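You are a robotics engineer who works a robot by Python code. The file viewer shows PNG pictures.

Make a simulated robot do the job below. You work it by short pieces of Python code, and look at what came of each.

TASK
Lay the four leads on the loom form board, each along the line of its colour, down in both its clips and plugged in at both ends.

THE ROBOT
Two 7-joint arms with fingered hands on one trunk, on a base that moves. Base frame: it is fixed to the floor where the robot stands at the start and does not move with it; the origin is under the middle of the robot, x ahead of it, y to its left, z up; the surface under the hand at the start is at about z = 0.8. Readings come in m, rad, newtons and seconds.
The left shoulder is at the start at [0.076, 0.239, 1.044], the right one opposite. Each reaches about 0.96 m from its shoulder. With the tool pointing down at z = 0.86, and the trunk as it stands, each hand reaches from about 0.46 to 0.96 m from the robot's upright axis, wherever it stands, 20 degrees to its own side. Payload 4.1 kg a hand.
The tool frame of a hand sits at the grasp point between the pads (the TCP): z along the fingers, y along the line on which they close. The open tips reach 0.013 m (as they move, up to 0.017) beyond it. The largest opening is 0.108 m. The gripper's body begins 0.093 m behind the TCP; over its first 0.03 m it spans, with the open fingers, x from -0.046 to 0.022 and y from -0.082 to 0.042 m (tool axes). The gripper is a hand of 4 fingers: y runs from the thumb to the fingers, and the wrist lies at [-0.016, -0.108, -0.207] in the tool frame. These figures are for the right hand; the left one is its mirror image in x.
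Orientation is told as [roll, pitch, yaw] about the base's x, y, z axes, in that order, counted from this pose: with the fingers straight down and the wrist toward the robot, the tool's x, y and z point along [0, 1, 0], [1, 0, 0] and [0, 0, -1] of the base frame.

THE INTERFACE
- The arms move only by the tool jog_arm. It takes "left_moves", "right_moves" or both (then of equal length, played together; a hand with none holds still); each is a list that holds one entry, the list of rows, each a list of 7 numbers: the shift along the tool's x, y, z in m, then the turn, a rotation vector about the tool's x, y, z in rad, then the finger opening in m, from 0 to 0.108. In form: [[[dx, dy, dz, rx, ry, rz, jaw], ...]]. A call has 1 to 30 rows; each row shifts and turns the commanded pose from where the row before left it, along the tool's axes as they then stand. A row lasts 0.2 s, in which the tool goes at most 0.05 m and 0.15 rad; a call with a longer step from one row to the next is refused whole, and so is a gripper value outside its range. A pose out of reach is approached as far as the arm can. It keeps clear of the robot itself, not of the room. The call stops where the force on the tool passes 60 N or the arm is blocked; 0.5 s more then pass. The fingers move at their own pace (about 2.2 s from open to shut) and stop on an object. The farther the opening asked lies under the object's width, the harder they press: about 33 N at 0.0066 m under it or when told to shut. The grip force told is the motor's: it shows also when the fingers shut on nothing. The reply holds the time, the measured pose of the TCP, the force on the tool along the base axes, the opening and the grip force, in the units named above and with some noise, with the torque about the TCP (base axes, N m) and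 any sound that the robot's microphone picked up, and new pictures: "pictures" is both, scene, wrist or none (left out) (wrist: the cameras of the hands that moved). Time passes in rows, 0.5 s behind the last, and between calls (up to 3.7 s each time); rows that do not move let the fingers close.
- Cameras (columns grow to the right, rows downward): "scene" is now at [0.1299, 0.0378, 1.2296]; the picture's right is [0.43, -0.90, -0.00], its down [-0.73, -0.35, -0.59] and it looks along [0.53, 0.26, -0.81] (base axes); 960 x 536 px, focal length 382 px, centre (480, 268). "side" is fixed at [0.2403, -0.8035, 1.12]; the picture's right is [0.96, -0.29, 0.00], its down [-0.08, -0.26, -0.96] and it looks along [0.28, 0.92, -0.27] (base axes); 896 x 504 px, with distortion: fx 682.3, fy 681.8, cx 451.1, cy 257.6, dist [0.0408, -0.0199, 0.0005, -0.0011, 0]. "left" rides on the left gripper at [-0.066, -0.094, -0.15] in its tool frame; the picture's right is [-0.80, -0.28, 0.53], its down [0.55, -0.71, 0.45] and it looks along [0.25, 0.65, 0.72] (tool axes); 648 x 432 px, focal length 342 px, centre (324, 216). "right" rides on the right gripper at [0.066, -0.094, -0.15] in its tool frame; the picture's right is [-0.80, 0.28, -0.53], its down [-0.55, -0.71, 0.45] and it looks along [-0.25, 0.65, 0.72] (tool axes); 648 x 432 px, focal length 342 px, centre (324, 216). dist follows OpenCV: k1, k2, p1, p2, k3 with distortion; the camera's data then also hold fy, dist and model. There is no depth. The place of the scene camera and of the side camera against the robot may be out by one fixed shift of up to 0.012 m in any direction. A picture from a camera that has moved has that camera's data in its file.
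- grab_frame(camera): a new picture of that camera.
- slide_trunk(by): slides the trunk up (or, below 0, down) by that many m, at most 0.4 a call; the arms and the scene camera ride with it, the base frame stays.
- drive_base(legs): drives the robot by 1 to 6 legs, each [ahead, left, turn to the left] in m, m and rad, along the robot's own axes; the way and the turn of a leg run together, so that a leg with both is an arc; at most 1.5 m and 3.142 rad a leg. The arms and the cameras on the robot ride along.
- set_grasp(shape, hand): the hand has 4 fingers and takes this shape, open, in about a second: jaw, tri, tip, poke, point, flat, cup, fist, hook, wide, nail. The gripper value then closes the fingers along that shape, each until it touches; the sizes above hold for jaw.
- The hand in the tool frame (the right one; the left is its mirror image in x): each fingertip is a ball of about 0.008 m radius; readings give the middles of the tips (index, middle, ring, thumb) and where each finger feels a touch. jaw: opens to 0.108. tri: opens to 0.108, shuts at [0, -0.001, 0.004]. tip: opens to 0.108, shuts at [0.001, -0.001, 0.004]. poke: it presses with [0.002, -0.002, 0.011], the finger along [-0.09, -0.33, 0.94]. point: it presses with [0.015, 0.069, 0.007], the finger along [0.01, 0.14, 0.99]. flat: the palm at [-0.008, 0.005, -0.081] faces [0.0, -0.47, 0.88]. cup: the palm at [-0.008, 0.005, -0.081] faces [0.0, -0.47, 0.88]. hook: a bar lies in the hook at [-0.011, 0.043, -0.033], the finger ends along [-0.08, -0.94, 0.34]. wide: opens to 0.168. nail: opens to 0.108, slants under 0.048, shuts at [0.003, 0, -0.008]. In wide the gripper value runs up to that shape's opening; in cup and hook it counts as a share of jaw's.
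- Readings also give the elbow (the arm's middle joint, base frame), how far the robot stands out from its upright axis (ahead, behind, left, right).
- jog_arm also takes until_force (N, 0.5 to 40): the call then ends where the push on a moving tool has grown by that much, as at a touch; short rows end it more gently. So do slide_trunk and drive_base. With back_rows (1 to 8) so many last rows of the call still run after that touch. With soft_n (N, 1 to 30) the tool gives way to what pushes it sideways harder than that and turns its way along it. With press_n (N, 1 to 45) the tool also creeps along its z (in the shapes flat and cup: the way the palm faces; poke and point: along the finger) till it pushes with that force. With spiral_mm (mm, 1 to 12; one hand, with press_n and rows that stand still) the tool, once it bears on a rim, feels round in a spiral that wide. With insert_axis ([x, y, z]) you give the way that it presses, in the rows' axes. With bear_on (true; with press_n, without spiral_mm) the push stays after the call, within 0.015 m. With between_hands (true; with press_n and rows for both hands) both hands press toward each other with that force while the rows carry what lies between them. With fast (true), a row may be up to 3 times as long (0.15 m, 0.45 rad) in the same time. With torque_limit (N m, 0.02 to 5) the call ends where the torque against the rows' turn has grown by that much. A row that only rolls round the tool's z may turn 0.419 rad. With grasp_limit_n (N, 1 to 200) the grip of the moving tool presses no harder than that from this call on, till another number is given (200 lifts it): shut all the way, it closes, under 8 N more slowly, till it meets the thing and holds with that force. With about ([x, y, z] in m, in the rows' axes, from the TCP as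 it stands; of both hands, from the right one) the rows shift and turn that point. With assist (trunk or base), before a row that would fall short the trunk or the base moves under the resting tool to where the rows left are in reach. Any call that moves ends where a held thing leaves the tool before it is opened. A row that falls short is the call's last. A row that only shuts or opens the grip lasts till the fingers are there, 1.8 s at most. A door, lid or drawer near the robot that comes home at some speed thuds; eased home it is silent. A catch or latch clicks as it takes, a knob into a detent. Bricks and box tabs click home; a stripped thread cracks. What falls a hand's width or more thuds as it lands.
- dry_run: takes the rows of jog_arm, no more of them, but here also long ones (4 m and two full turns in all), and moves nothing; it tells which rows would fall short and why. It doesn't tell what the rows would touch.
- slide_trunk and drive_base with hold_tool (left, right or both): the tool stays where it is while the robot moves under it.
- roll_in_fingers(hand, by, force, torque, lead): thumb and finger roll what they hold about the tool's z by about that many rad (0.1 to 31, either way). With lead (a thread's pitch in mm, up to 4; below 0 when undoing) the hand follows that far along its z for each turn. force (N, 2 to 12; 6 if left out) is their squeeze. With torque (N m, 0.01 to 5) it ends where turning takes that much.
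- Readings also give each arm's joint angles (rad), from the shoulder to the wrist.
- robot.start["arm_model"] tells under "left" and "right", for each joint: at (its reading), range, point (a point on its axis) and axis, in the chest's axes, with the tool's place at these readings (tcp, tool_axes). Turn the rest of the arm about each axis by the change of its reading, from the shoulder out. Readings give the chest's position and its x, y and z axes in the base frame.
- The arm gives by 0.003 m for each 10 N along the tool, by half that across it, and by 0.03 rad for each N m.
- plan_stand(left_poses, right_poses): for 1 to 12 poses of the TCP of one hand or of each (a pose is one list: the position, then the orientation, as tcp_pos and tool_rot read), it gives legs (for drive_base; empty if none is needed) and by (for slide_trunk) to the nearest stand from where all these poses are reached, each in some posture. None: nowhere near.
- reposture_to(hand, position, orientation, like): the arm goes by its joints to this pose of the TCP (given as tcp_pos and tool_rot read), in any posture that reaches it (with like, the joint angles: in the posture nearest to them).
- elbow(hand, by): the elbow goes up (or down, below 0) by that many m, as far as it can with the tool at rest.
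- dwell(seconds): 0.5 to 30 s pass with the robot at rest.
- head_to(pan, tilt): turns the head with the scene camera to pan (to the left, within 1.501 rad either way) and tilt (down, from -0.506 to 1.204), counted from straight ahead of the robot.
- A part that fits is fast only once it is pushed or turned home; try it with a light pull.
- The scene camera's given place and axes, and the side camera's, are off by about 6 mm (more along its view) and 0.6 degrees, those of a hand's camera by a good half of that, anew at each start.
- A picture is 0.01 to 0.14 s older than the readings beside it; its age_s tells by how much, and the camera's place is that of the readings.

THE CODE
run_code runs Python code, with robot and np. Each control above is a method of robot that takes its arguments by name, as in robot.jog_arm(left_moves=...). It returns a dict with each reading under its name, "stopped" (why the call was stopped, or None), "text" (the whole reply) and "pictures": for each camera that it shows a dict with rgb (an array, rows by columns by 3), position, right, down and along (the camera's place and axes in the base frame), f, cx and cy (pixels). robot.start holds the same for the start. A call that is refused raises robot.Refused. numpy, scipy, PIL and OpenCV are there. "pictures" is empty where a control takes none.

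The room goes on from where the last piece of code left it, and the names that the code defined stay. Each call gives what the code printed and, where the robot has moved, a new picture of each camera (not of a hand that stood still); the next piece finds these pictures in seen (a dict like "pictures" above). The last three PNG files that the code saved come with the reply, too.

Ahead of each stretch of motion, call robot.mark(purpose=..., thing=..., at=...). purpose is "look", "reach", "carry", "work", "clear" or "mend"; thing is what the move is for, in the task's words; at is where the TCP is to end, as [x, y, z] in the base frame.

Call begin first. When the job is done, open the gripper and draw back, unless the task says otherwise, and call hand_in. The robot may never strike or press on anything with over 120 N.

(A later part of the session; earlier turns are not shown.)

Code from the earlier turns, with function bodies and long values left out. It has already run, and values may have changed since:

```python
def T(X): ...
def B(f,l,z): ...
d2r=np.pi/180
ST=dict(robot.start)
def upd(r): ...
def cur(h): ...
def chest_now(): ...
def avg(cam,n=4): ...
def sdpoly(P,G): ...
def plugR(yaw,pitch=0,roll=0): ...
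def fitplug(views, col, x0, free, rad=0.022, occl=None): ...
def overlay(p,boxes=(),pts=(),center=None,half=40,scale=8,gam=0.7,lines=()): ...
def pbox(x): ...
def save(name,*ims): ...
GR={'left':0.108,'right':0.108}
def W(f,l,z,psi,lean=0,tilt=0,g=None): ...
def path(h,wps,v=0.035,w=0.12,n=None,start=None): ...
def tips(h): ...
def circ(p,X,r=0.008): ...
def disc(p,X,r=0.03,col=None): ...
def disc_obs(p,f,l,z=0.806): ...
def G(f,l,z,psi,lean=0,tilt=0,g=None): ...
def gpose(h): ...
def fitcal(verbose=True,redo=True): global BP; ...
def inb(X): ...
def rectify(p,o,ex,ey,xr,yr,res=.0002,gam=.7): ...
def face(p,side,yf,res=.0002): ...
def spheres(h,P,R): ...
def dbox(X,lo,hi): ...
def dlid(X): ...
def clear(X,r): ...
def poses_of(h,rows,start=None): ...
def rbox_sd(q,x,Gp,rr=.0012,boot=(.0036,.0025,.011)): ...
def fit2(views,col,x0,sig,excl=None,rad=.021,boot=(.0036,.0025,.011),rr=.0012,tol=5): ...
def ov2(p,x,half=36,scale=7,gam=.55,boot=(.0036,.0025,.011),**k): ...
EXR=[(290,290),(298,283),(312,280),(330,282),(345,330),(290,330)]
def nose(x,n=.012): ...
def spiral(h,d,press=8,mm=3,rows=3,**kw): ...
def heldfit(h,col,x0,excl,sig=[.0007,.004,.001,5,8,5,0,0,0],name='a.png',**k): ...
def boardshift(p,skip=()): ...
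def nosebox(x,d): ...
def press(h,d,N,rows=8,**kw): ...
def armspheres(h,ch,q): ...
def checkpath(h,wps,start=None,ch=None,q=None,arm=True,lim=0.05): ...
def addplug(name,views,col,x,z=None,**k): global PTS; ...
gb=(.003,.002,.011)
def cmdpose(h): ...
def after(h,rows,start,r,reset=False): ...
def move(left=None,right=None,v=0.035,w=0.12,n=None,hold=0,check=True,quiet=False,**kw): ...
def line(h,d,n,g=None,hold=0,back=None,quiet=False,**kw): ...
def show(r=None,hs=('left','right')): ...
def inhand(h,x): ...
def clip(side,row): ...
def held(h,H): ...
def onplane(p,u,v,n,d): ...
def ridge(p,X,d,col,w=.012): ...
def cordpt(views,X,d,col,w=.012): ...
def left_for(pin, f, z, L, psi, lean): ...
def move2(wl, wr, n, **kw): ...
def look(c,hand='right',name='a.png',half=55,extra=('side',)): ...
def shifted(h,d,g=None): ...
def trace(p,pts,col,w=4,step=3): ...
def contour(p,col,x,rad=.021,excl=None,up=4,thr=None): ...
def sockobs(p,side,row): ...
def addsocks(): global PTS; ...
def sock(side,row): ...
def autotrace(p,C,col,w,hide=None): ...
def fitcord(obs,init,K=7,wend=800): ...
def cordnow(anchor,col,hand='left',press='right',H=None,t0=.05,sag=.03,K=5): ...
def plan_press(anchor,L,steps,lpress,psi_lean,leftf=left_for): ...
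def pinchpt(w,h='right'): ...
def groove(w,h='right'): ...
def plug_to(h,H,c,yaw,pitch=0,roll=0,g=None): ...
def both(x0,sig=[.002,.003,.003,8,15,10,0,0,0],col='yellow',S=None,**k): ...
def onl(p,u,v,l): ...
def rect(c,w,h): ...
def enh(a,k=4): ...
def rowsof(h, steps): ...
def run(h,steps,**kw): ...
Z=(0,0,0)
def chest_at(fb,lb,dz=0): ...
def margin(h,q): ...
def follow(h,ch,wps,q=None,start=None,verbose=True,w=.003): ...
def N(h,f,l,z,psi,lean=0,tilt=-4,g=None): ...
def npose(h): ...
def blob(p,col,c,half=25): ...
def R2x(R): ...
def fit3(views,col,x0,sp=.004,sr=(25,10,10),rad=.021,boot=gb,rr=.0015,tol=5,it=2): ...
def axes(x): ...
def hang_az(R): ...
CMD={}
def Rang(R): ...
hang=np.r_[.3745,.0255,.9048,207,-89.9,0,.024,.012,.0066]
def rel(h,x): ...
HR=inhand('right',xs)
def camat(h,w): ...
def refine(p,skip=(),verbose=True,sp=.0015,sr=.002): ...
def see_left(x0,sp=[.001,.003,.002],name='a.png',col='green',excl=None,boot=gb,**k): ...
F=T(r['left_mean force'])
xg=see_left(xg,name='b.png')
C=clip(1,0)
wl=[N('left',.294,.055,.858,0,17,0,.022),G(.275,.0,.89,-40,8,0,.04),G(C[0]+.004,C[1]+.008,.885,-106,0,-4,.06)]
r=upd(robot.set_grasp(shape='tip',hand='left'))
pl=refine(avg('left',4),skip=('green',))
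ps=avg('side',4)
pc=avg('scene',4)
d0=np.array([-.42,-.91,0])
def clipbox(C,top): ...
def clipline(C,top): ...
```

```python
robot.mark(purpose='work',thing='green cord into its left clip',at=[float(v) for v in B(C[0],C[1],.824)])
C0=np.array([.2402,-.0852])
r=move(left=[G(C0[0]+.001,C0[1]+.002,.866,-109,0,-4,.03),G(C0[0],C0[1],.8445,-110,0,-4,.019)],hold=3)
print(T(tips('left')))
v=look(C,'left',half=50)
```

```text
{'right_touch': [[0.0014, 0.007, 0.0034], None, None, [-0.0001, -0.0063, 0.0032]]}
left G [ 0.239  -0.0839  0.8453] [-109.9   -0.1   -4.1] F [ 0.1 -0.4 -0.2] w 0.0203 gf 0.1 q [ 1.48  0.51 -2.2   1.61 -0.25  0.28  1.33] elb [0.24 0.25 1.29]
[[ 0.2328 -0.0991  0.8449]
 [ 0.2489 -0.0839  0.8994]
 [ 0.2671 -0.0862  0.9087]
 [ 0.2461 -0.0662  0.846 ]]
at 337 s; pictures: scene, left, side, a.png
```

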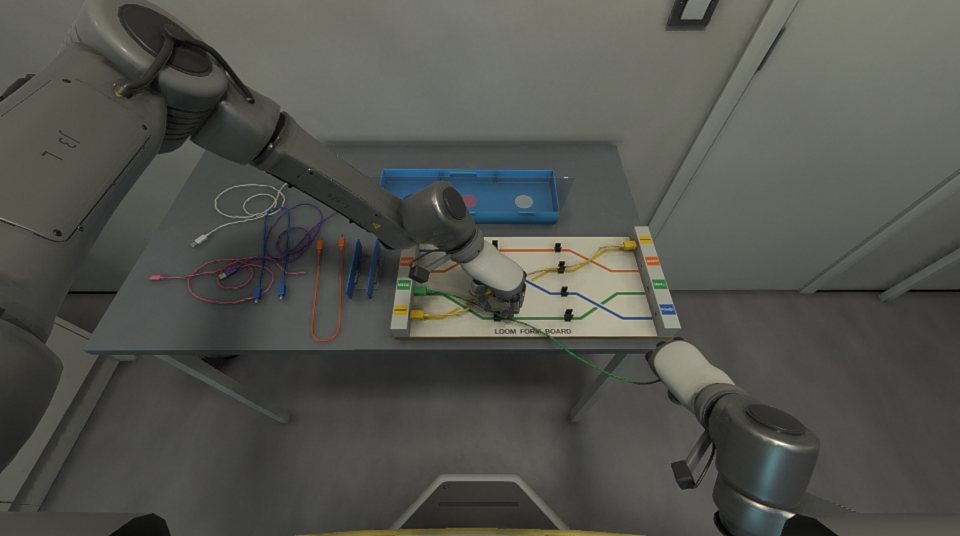

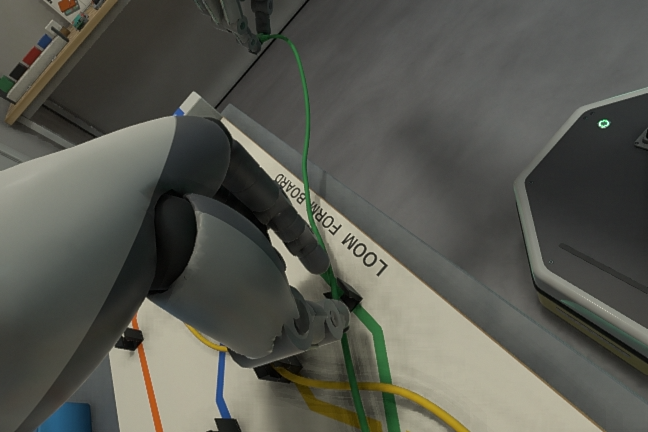

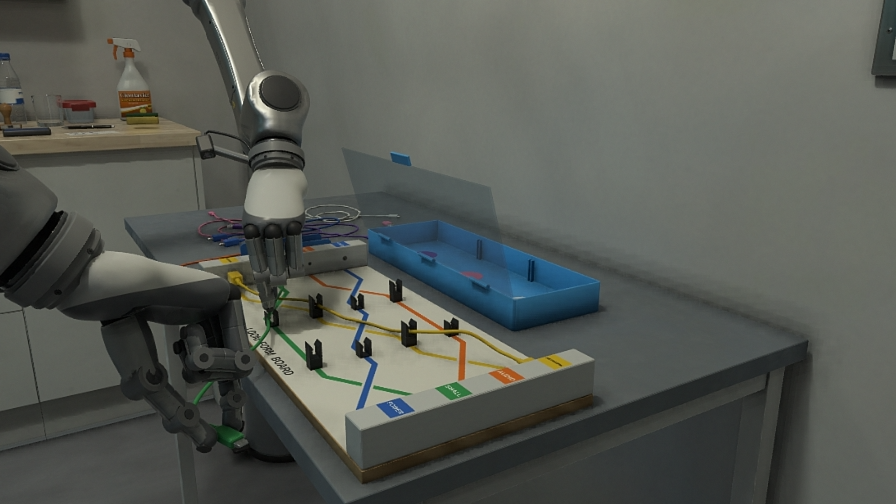

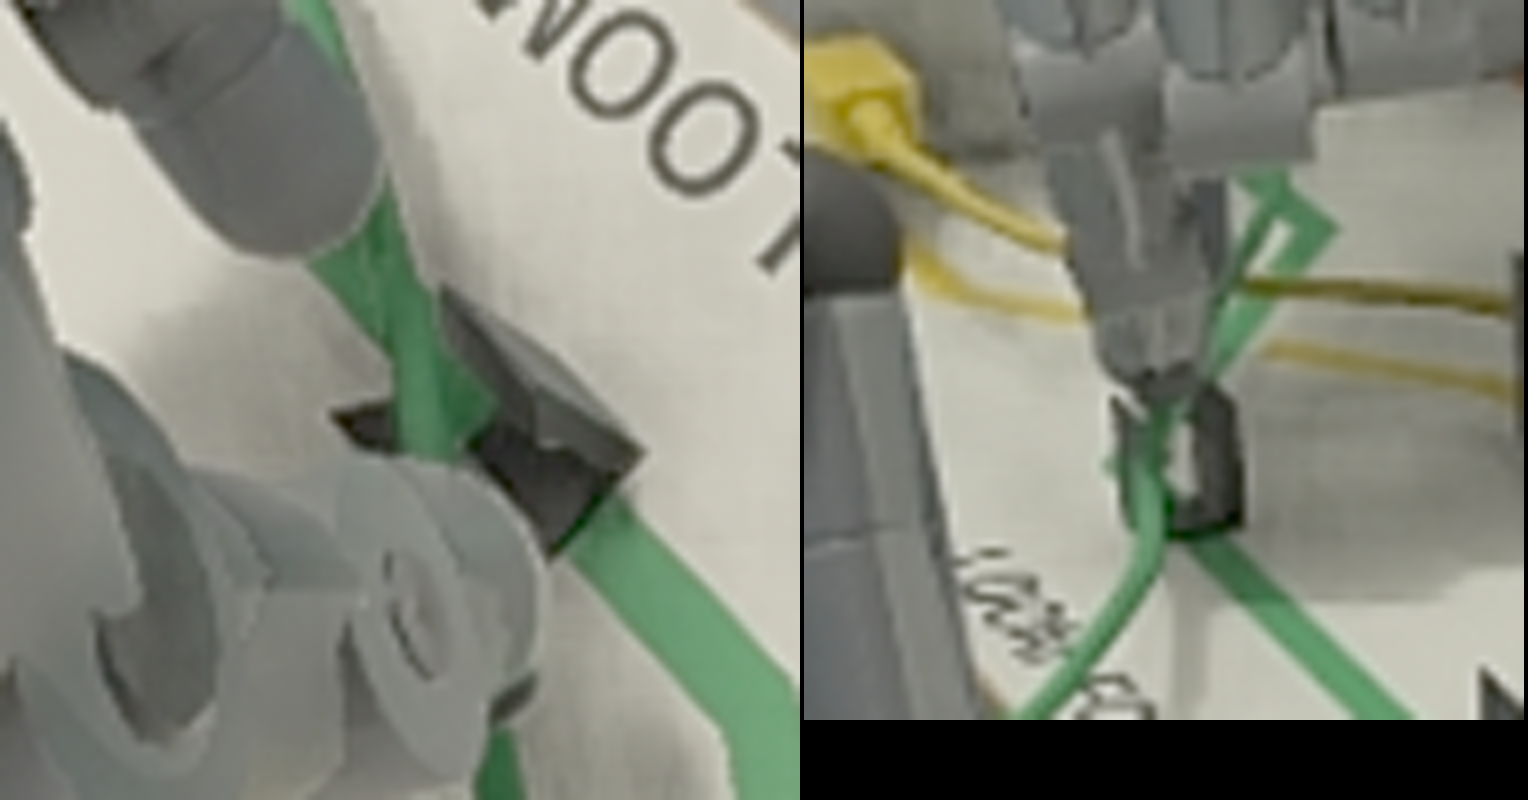

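```python
r=run('left',[((.001,0,-.003),.019)]+[((0,0,-.003),.019)]*6,until_force=7)
print(T(tips('left')));show(None,('right',))
v=look(C,'left',half=50)
```

```text
STOPPED stopped in row 7 (left hand): the force on the tool changed by as much as was asked; the comman
{'right_touch': [[0.0014, 0.0077, 0.004], None, None, [0.0001, -0.0059, 0.0033]]}
left G [ 0.2392 -0.0842  0.8318] [-109.9   -0.1   -4.1] F [-0.1  0.9  1.5] w 0.019 gf 0.0 q [ 1.45  0.5  -2.2   1.59 -0.24  0.28  1.32] elb [0.24 0.25 1.27]
[[ 0.2334 -0.101   0.8309]
 [ 0.2492 -0.0837  0.8867]
 [ 0.2673 -0.0866  0.8952]
 [ 0.245  -0.0671  0.833 ]]
right G [ 0.1143 -0.3652  0.8511] [ 23.7 -24.6  -0.1] F [-0.  -0.1 -0.7] w 0.01 gf 5.8 q [-0.25  1.09 -0.94  2.38 -0.51 -1.08  0.87] elb [-0.22 -0.62  1.11]
at 338 s; pictures: scene, left, side, a.png
```

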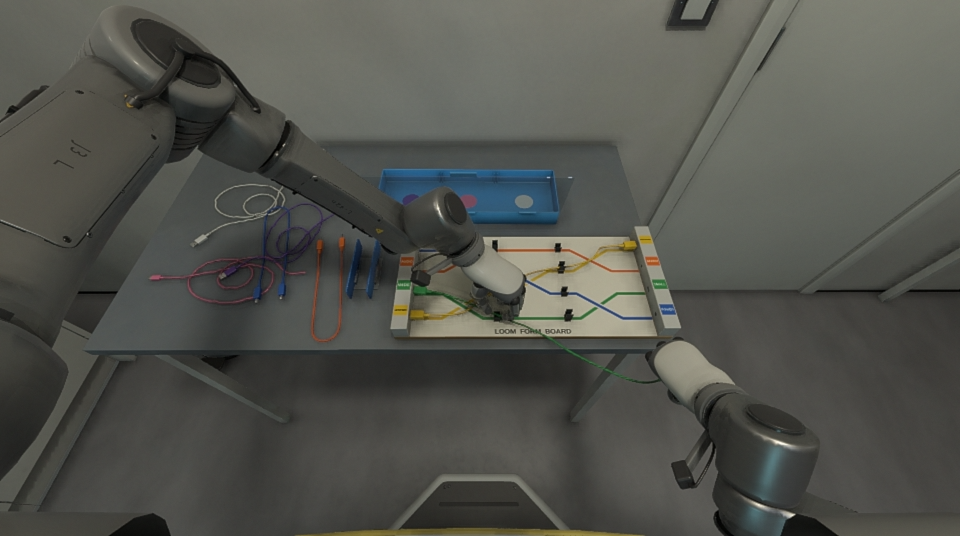

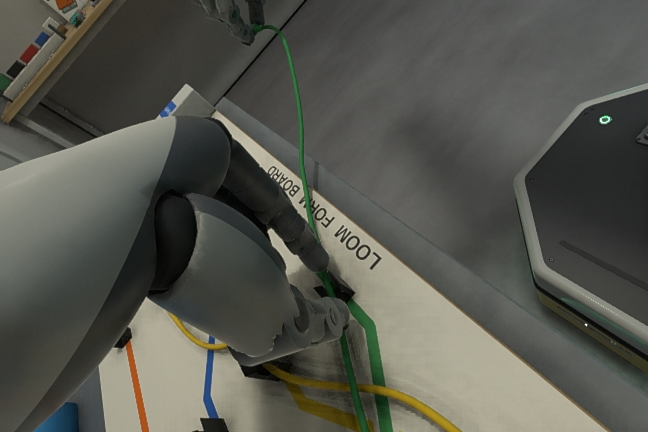

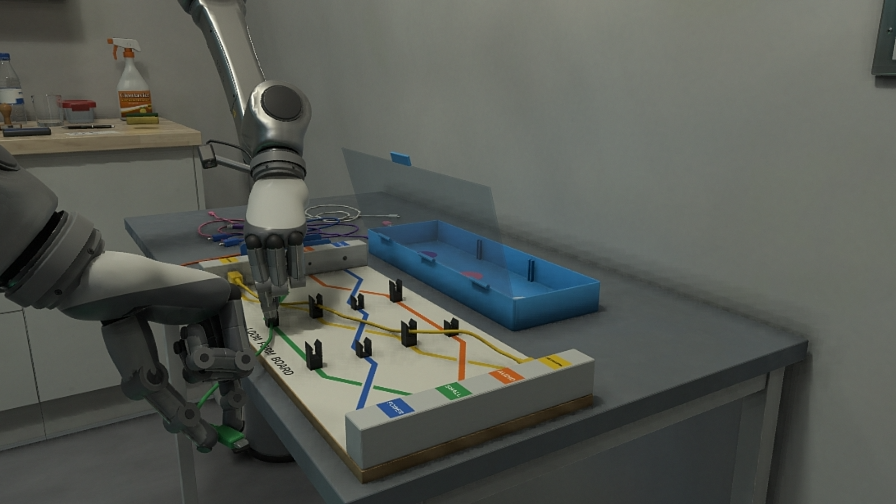

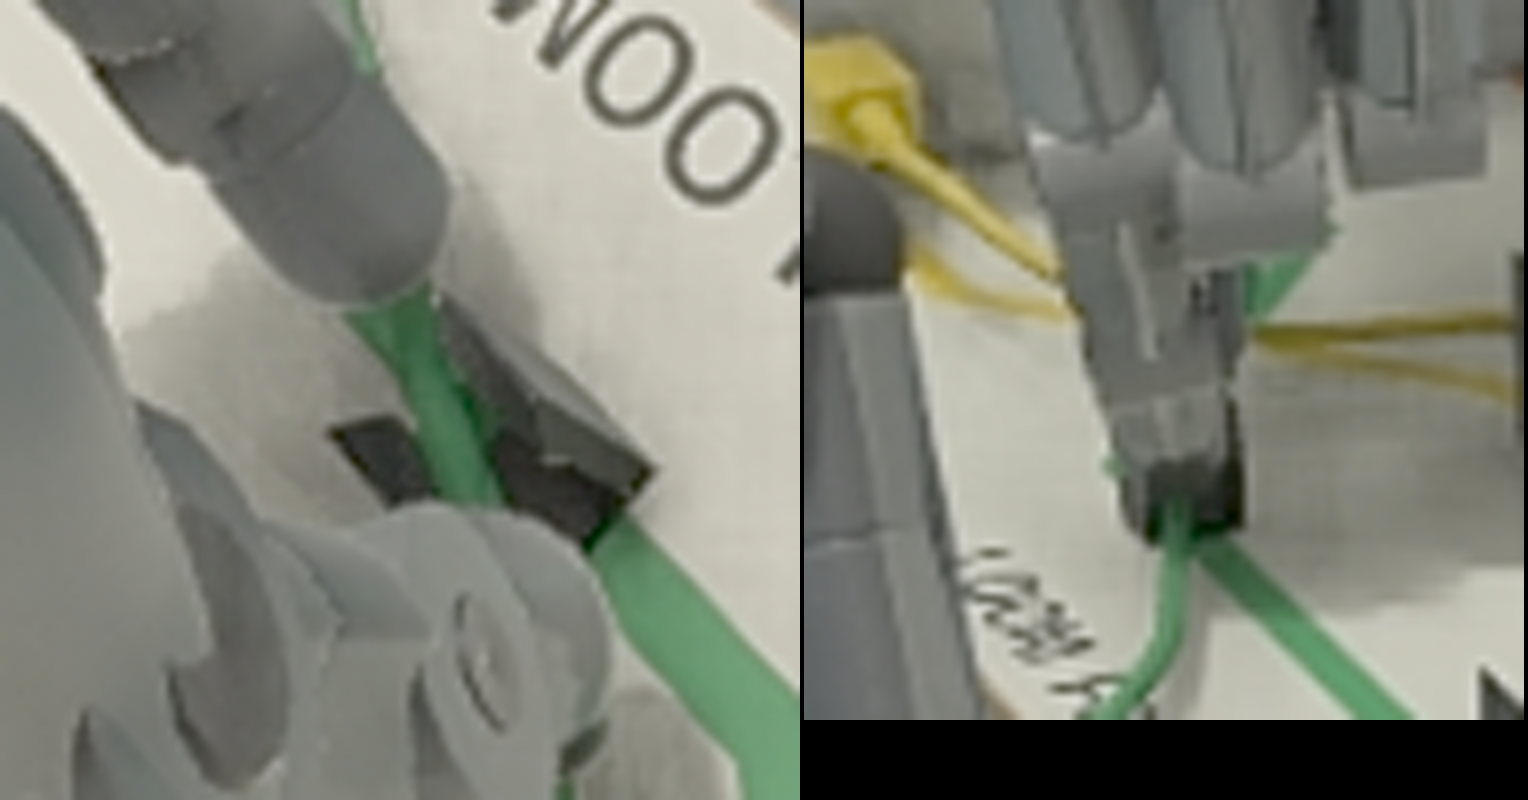

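```python
r=run('left',[((0,0,-.002),.019)]*4+[(Z,.019)]*2)
print(T(tips('left')));show(None,('right',))
v=look(C,'left',half=50)
```

```text
{'right_touch': [[0.001, 0.0073, 0.0042], None, None, [0.0, -0.0052, 0.0033]]}
left G [ 0.2392 -0.085   0.8235] [-109.9   -0.1   -4.1] F [-0.   0.7  0.6] w 0.0198 gf 0.0 q [ 1.43  0.49 -2.2   1.57 -0.24  0.28  1.31] elb [0.24 0.25 1.27]
[[ 0.2336 -0.1009  0.8222]
 [ 0.2492 -0.0845  0.8784]
 [ 0.2673 -0.0873  0.8869]
 [ 0.2462 -0.0692  0.8242]]
right G [ 0.1142 -0.3652  0.8512] [ 23.7 -24.6  -0.1] F [ 0.7  0.2 -0.7] w 0.0101 gf 5.3 q [-0.25  1.09 -0.94  2.38 -0.51 -1.08  0.87] elb [-0.22 -0.62  1.11]
at 340 s; pictures: scene, left, side, a.png
```

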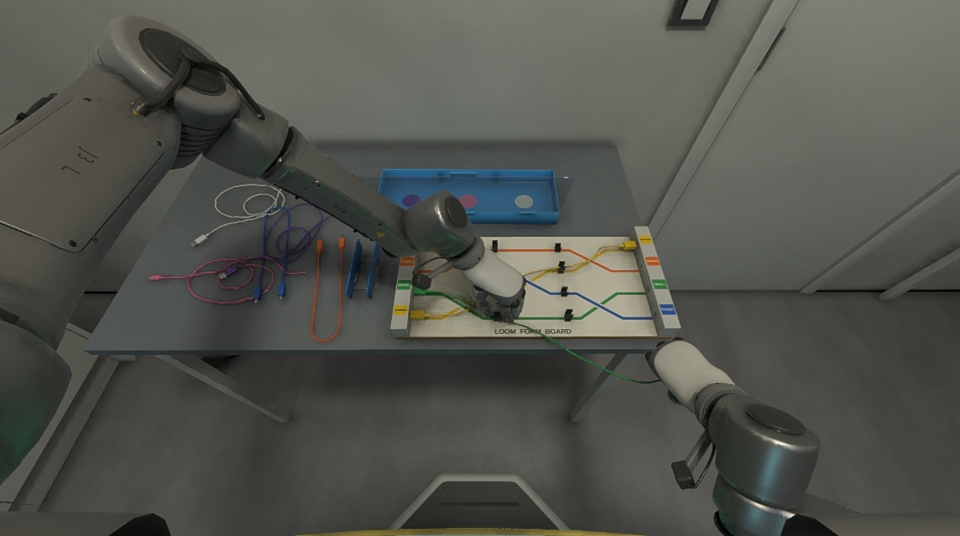

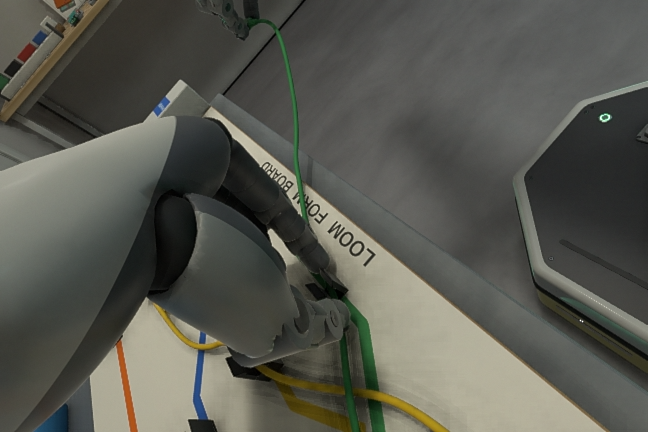

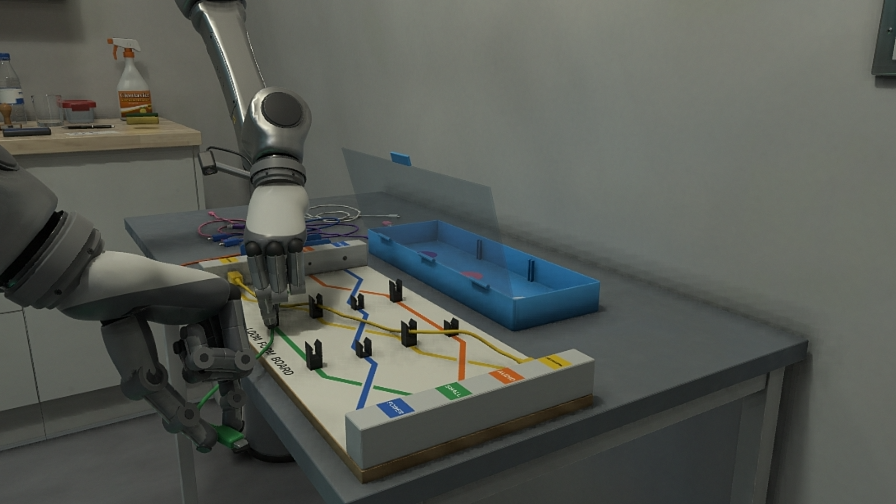

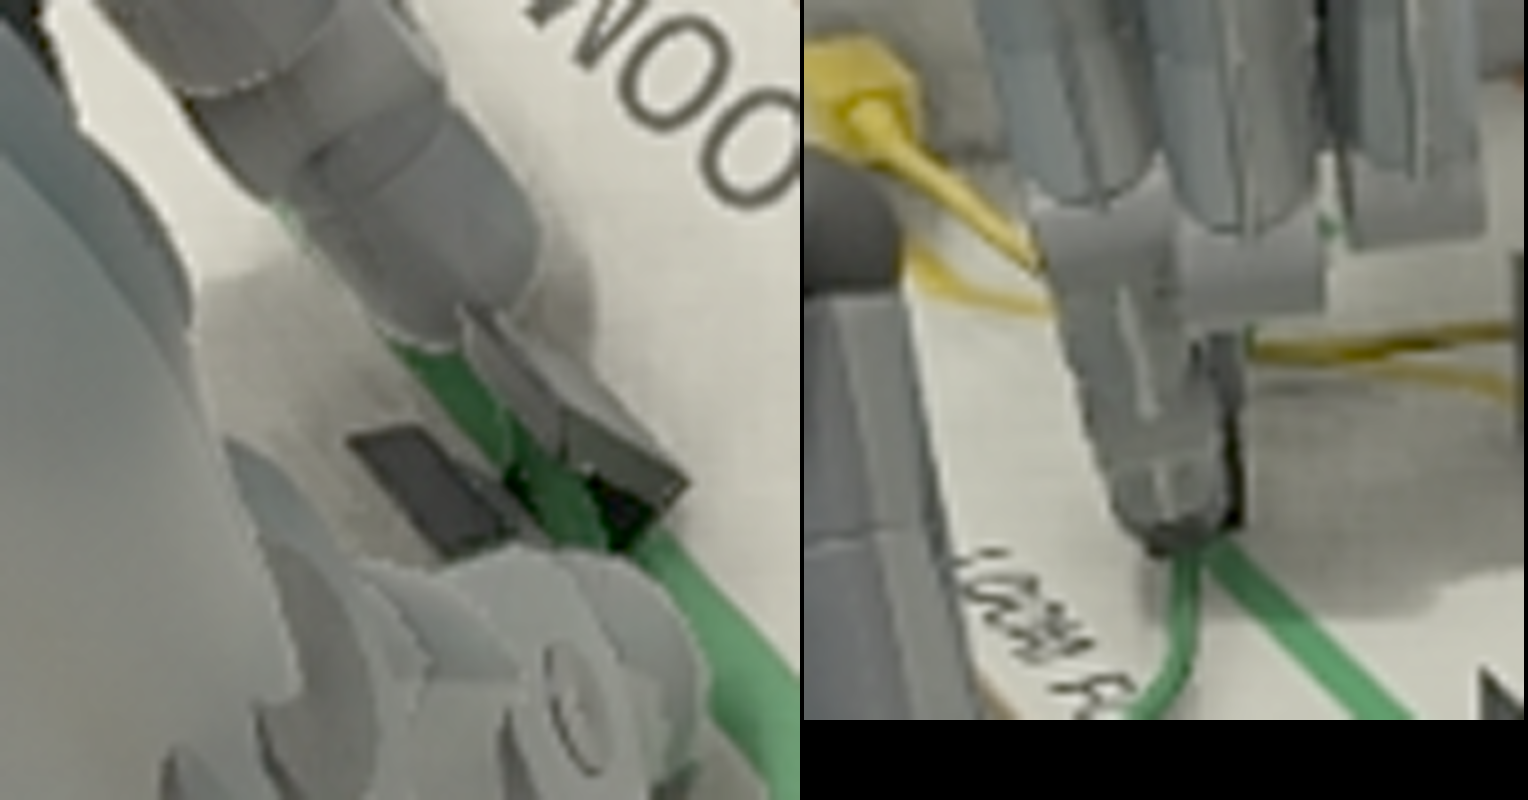

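```python
CL=clip(1,0);C=clip(-1,0);print(C)
def radial(h,H,pin,Lc,ang,z,yaw0,g=None,pitch=0):
    # plug pose whose boot end lies Lc along a straight cord from pin, heading yaw0+ang (deg), boot end at height z
    a=(yaw0+ang)*d2r;u=np.array([np.cos(a),np.sin(a),0]);hor=np.sqrt(Lc**2-(z-pin[2])**2);e=np.array(pin)+u*hor;e[2]=z
    c=e+T(plugR(yaw0+ang,pitch)[:,0])*.0235;return plug_to(h,H,c,yaw0+ang,pitch,0,g)
pin=np.array([CL[0],CL[1],.821])
wr=[radial('right',HR,pin,.297,-24,.858,-90),radial('right',HR,pin,.297,-13,.892,-90),radial('right',HR,pin,.298,-1,.897,-90),radial('right',HR,pin,.299,0,.866,-90)]
print([Rang(w[1]) for w in wr],Rang(cur('right')[1]),held('right',HR),R2x(cur('right')[1]@HR[1]))
```

```text
[ 0.2403 -0.2214  0.8122]
[array([-23.4, -24.2,   0.6]), array([-12.4, -24.2,   0.6]), array([ -0.4, -24.2,   0.6]), array([  0.6, -24.2,   0.6])] [ 23.7 -24.6  -0.1] (array([ 0.1154, -0.3696,  0.8487]), array([ 0.1061, -0.348 ,  0.8485])) [-66.8579   0.4933  -0.7501]
at 340 s; pictures: none, as the robot has not moved
```

```python
def radial(h,H,pin,Lc,az,z,yaw,g=None,pitch=0):
    a=az*d2r;u=np.array([np.cos(a),np.sin(a),0]);hor=np.sqrt(Lc**2-(z-pin[2])**2);e=np.array(pin)+u*hor;e[2]=z
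    c=e+T(plugR(yaw,pitch)[:,0])*.0235;return plug_to(h,H,c,yaw,pitch,0,g)
wr=[radial('right',HR,pin,.296,-116.5,.853,-70),radial('right',HR,pin,.298,-105,.892,-82),radial('right',HR,pin,.300,-92,.897,-89),radial('right',HR,pin,.302,-90,.868,-90)]
wl=[G(.24,-.085,.85,-110,0,-4,.02),G(.243,-.115,.878,-102,0,-4,.02),G(.242,-.18,.885,-93,0,-4,.019),G(C[0],C[1],.878,-90,0,-4,.019)]
follow('left',chest_now(),wl);follow('right',chest_now(),wr)
robot.mark(purpose='carry',thing='green cord over its right clip',at=[float(v) for v in wr[-1][0]])
r=move2(wl,wr,[3,5,4,4],hold=2)
v=look(C,'left',half=50);v2=look(CL,'side',name='b.png',half=25,extra=('right',))
```

```text
[ 0.24  -0.085  0.854] err 0.0000 marg 0.37 q [ 1.48  0.52 -2.2   1.61 -0.24  0.29  1.33] elb [0.24 0.25 1.29] {}
[ 0.243 -0.115  0.882] err 0.0000 marg 0.37 q [ 1.55  0.49 -2.2   1.68 -0.18  0.16  1.46] elb [0.24 0.23 1.32] {}
[ 0.242 -0.18   0.889] err 0.0000 marg 0.37 q [ 1.6   0.36 -2.2   1.67 -0.07  0.    1.6 ] elb [0.25 0.18 1.32] {}
[ 0.24  -0.221  0.882] err 0.0000 marg 0.37 q [ 1.62  0.26 -2.19  1.6  -0.01 -0.04  1.65] elb [0.24 0.14 1.31] {}
[ 0.115 -0.365  0.859] err 0.0000 marg 0.12 q [-0.25  1.07 -0.92  2.39 -0.5  -1.14  0.88] elb [-0.22 -0.61  1.1 ] {}
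[ 0.168 -0.382  0.898] err 0.0000 marg 0.08 q [-0.09  1.   -0.84  2.43 -0.3  -1.41  0.88] elb [-0.17 -0.6   1.08] {}
[ 0.23  -0.393  0.903] err 0.0000 marg 0.13 q [ 0.07  0.92 -0.79  2.32 -0.16 -1.51  0.88] elb [-0.12 -0.58  1.06] {}
[ 0.24  -0.401  0.874] err 0.0000 marg 0.29 q [ 0.06  0.91 -0.8   2.22 -0.19 -1.43  0.9 ] elb [-0.12 -0.58  1.05] {'Rblk': 0.015}
{'right_touch': [[0.0012, 0.0069, 0.0042], None, None, [0.0001, -0.0061, 0.0032]]}
left G [ 0.2404 -0.223   0.8776] [-90.3  -0.1  -4.1] F [-0.2 -0.1 -0. ] w 0.0192 gf 0.1 q [ 1.61  0.24 -2.2   1.6   0.   -0.05  1.63] elb [0.24 0.14 1.31]
right G [ 0.2395 -0.4037  0.8709] [  0.3 -24.    0.3] F [-0.2  0.8 -0.4] w 0.0093 gf 5.8 q [ 0.04  0.9  -0.78  2.21 -0.2  -1.42  0.9 ] elb [-0.12 -0.57  1.06]
at 344 s; pictures: scene, right, left, side, a.png, b.png
```

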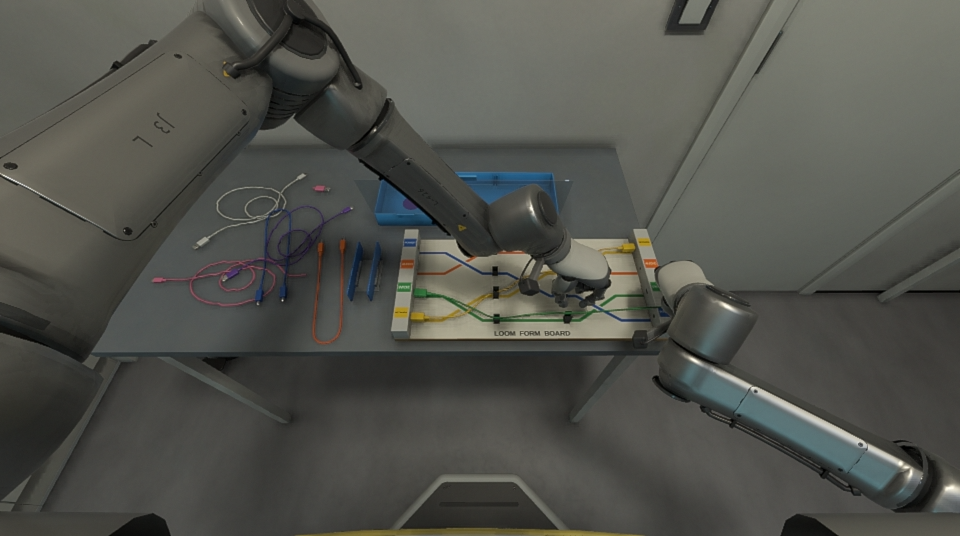

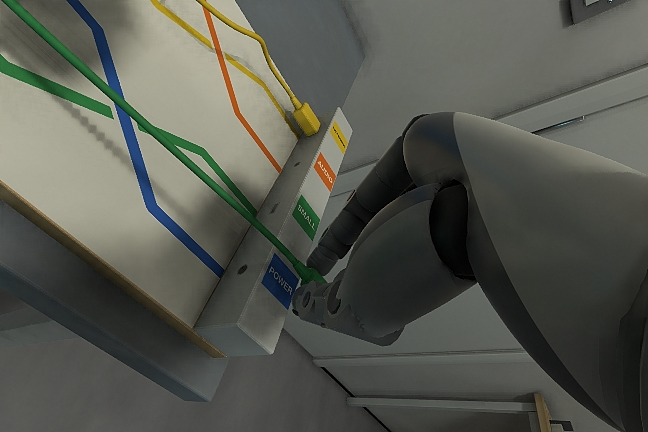

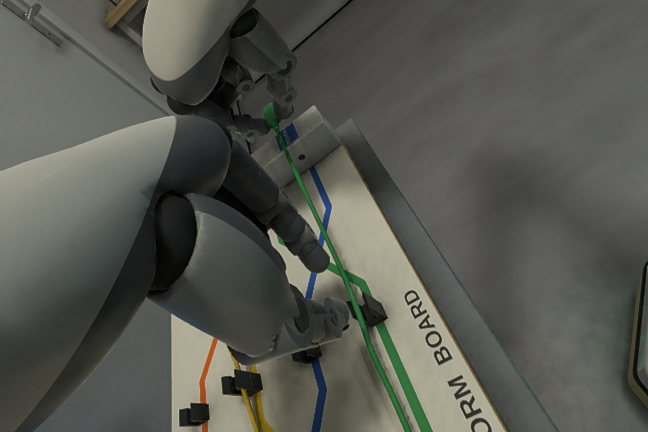

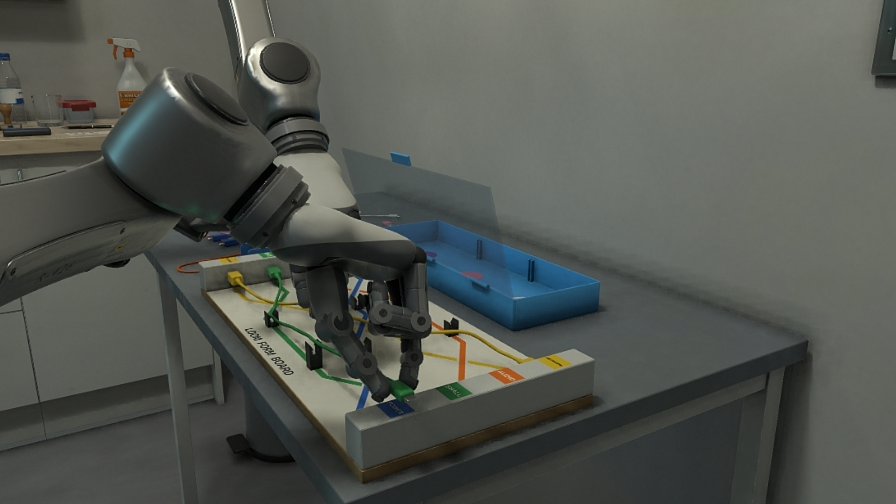

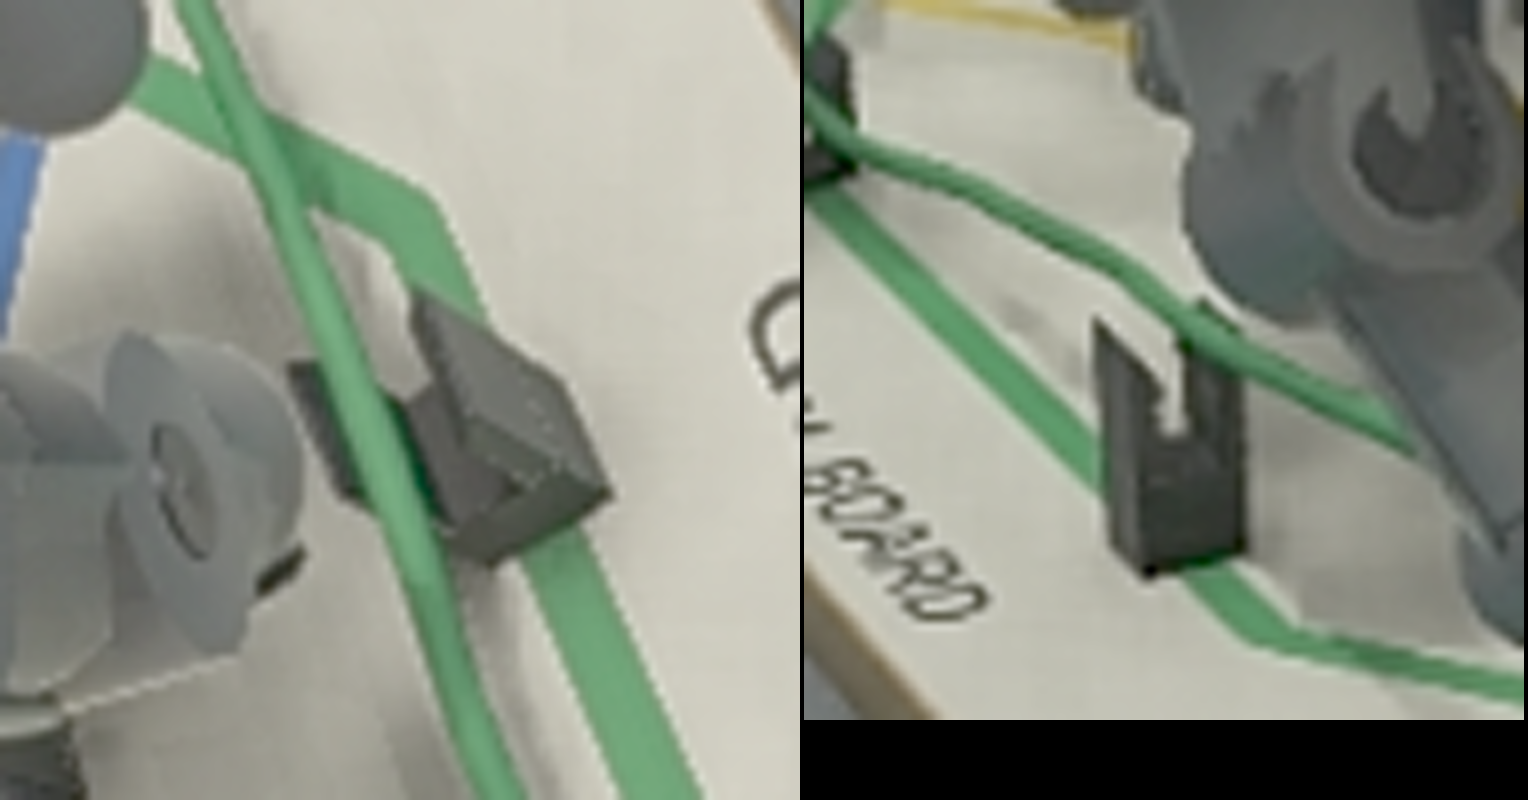

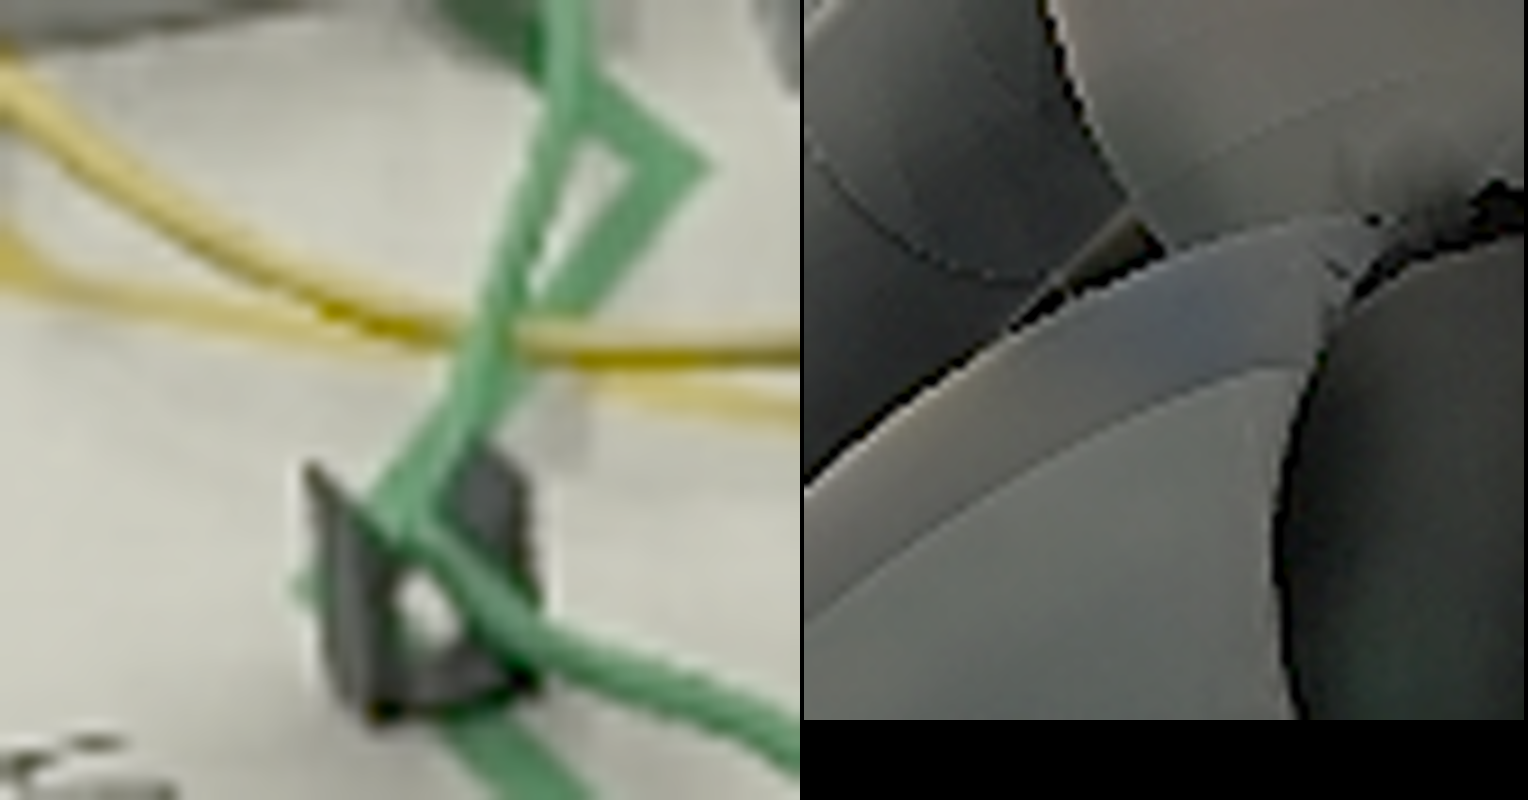

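```python
pl=refine(avg('left',4),skip=('green',));ps=avg('side',4);pc=avg('scene',4)
d0=np.array([0,-1,0])
for s_ in(-.04,-.02,-.012,0,.012,.02):
    X=np.array([C[0]+.001,C[1],.845])+d0*s_
    print(s_,cordpt([pl,ps],X,d0,'green',.005),cordpt([pl,pc],X,d0,'green',.005))
save('a.png',overlay(pl,center=B(*C)+[0,0,.022],half=40,scale=10,gam=.5,lines=clipline(C,.8405)),overlay(ps,center=B(*C)+[0,0,.02],half=25,scale=16,gam=.55,lines=clipline(C,.8405)))
pr=avg('right',4);pr['excl']=EXR
x0=np.r_[held('right',HR)[0],R2x(cur('right')[1]@HR[1]),hang[6:]];print(x0[:6])
save('b.png',ov2(pr,x0,half=50,scale=7,boot=gb),ov2(ps,x0,half=35,scale=10,boot=gb),ov2(pl,x0,half=25,scale=14,boot=gb))
```

```text
left lines 20 [('blue', 4), ('blue', 5), ('blue', 6), ('orange', 4), ('orange', 5)] shift mm [ 0.3 -0.1  0.2] sd [0.7 0.9 0.8] cost 0.006
-0.04 [ 0.2448 -0.1814  0.8334] [ 0.2431 -0.1814  0.8383]
-0.02 [ 0.2439 -0.2014  0.8362] [ 0.2419 -0.2014  0.8419]
-0.012 [ 0.2417 -0.2094  0.84  ] [ 0.2397 -0.2094  0.8456]
0 [ 0.2421 -0.2214  0.8401] [ 0.2441 -0.2214  0.8343]
0.012 [ 0.2409 -0.2334  0.8424] [ 0.2395 -0.2334  0.8464]
0.02 [ 0.2382 -0.2414  0.8466] [ 0.2351 -0.2414  0.8554]
[  0.2388  -0.4082   0.8683 -90.2522  -0.1528  -0.3163]
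at 344 s; pictures: a.png
```

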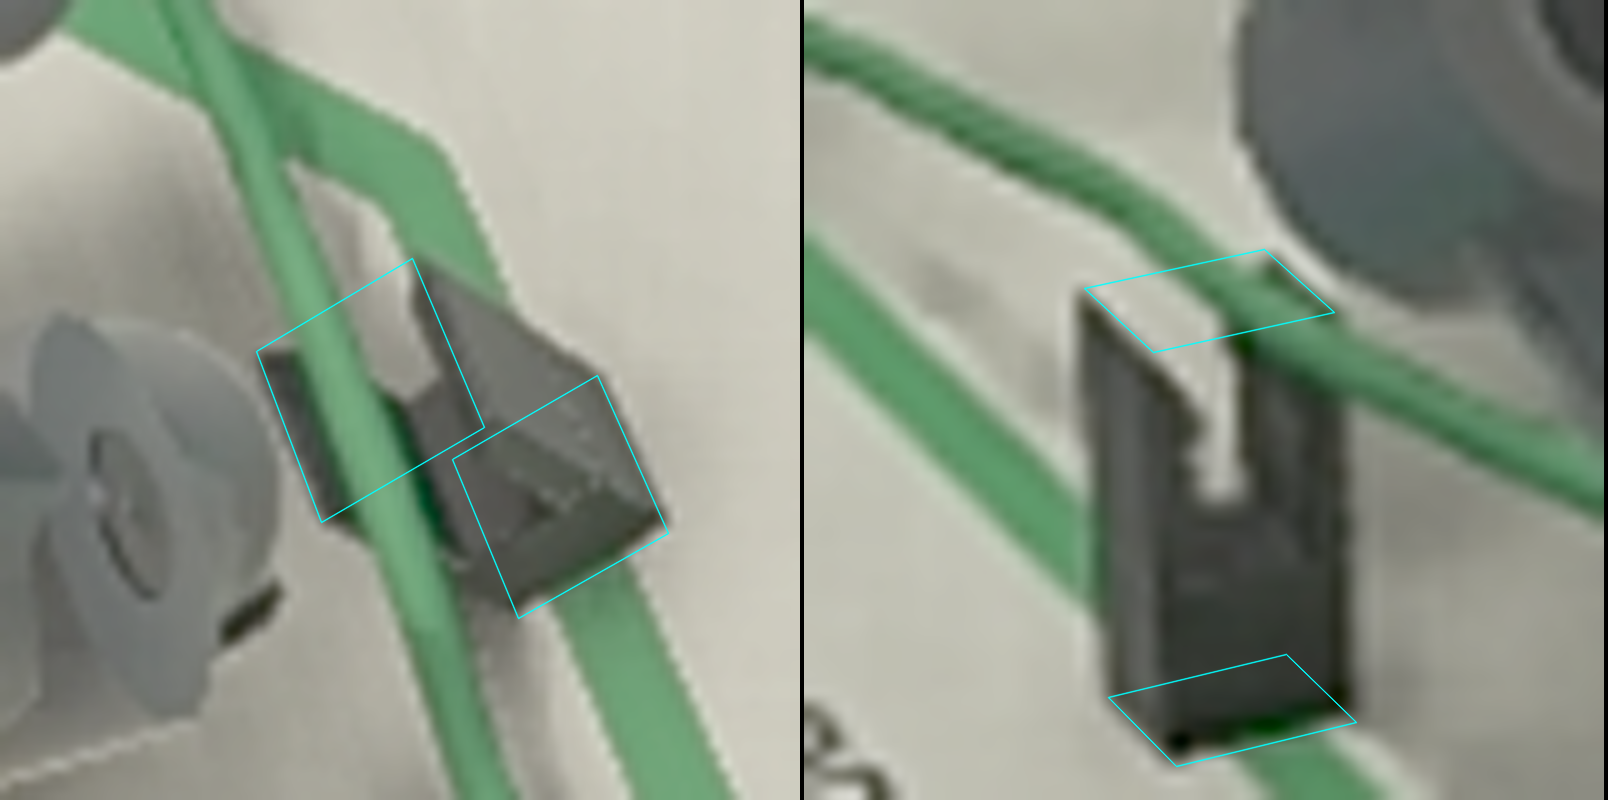

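```python
robot.mark(purpose='work',thing='green cord into its right clip',at=[float(v) for v in B(C[0],C[1],.832)])
r=move(left=[G(.2412,C[1],.851,-93,0,-4,.019)],right=[shifted('right',(-.002,.0015,-.005))],v=.012,hold=2)
print(T(tips('left')))
v=look(C,'left',half=50)
```

```text
{'right_touch': [[0.0009, 0.0075, 0.004], None, None, [0.0001, -0.0058, 0.0019]]}
left G [ 0.2421 -0.2219  0.8515] [-92.9   0.1  -4.1] F [-0.3  0.   0.1] w 0.0192 gf 0.1 q [ 1.54  0.22 -2.2   1.52 -0.02 -0.    1.57] elb [0.24 0.14 1.29]
right G [ 0.2384 -0.4012  0.8642] [  0.3 -24.    0.3] F [-0.3  0.  -0.2] w 0.0098 gf 5.7 q [ 0.03  0.89 -0.79  2.2  -0.22 -1.41  0.9 ] elb [-0.13 -0.57  1.06]
[[ 0.2414 -0.2388  0.8502]
 [ 0.2514 -0.2185  0.9064]
 [ 0.2695 -0.216   0.915 ]
 [ 0.2428 -0.2039  0.8524]]
at 346 s; pictures: scene, right, left, side, a.png
```

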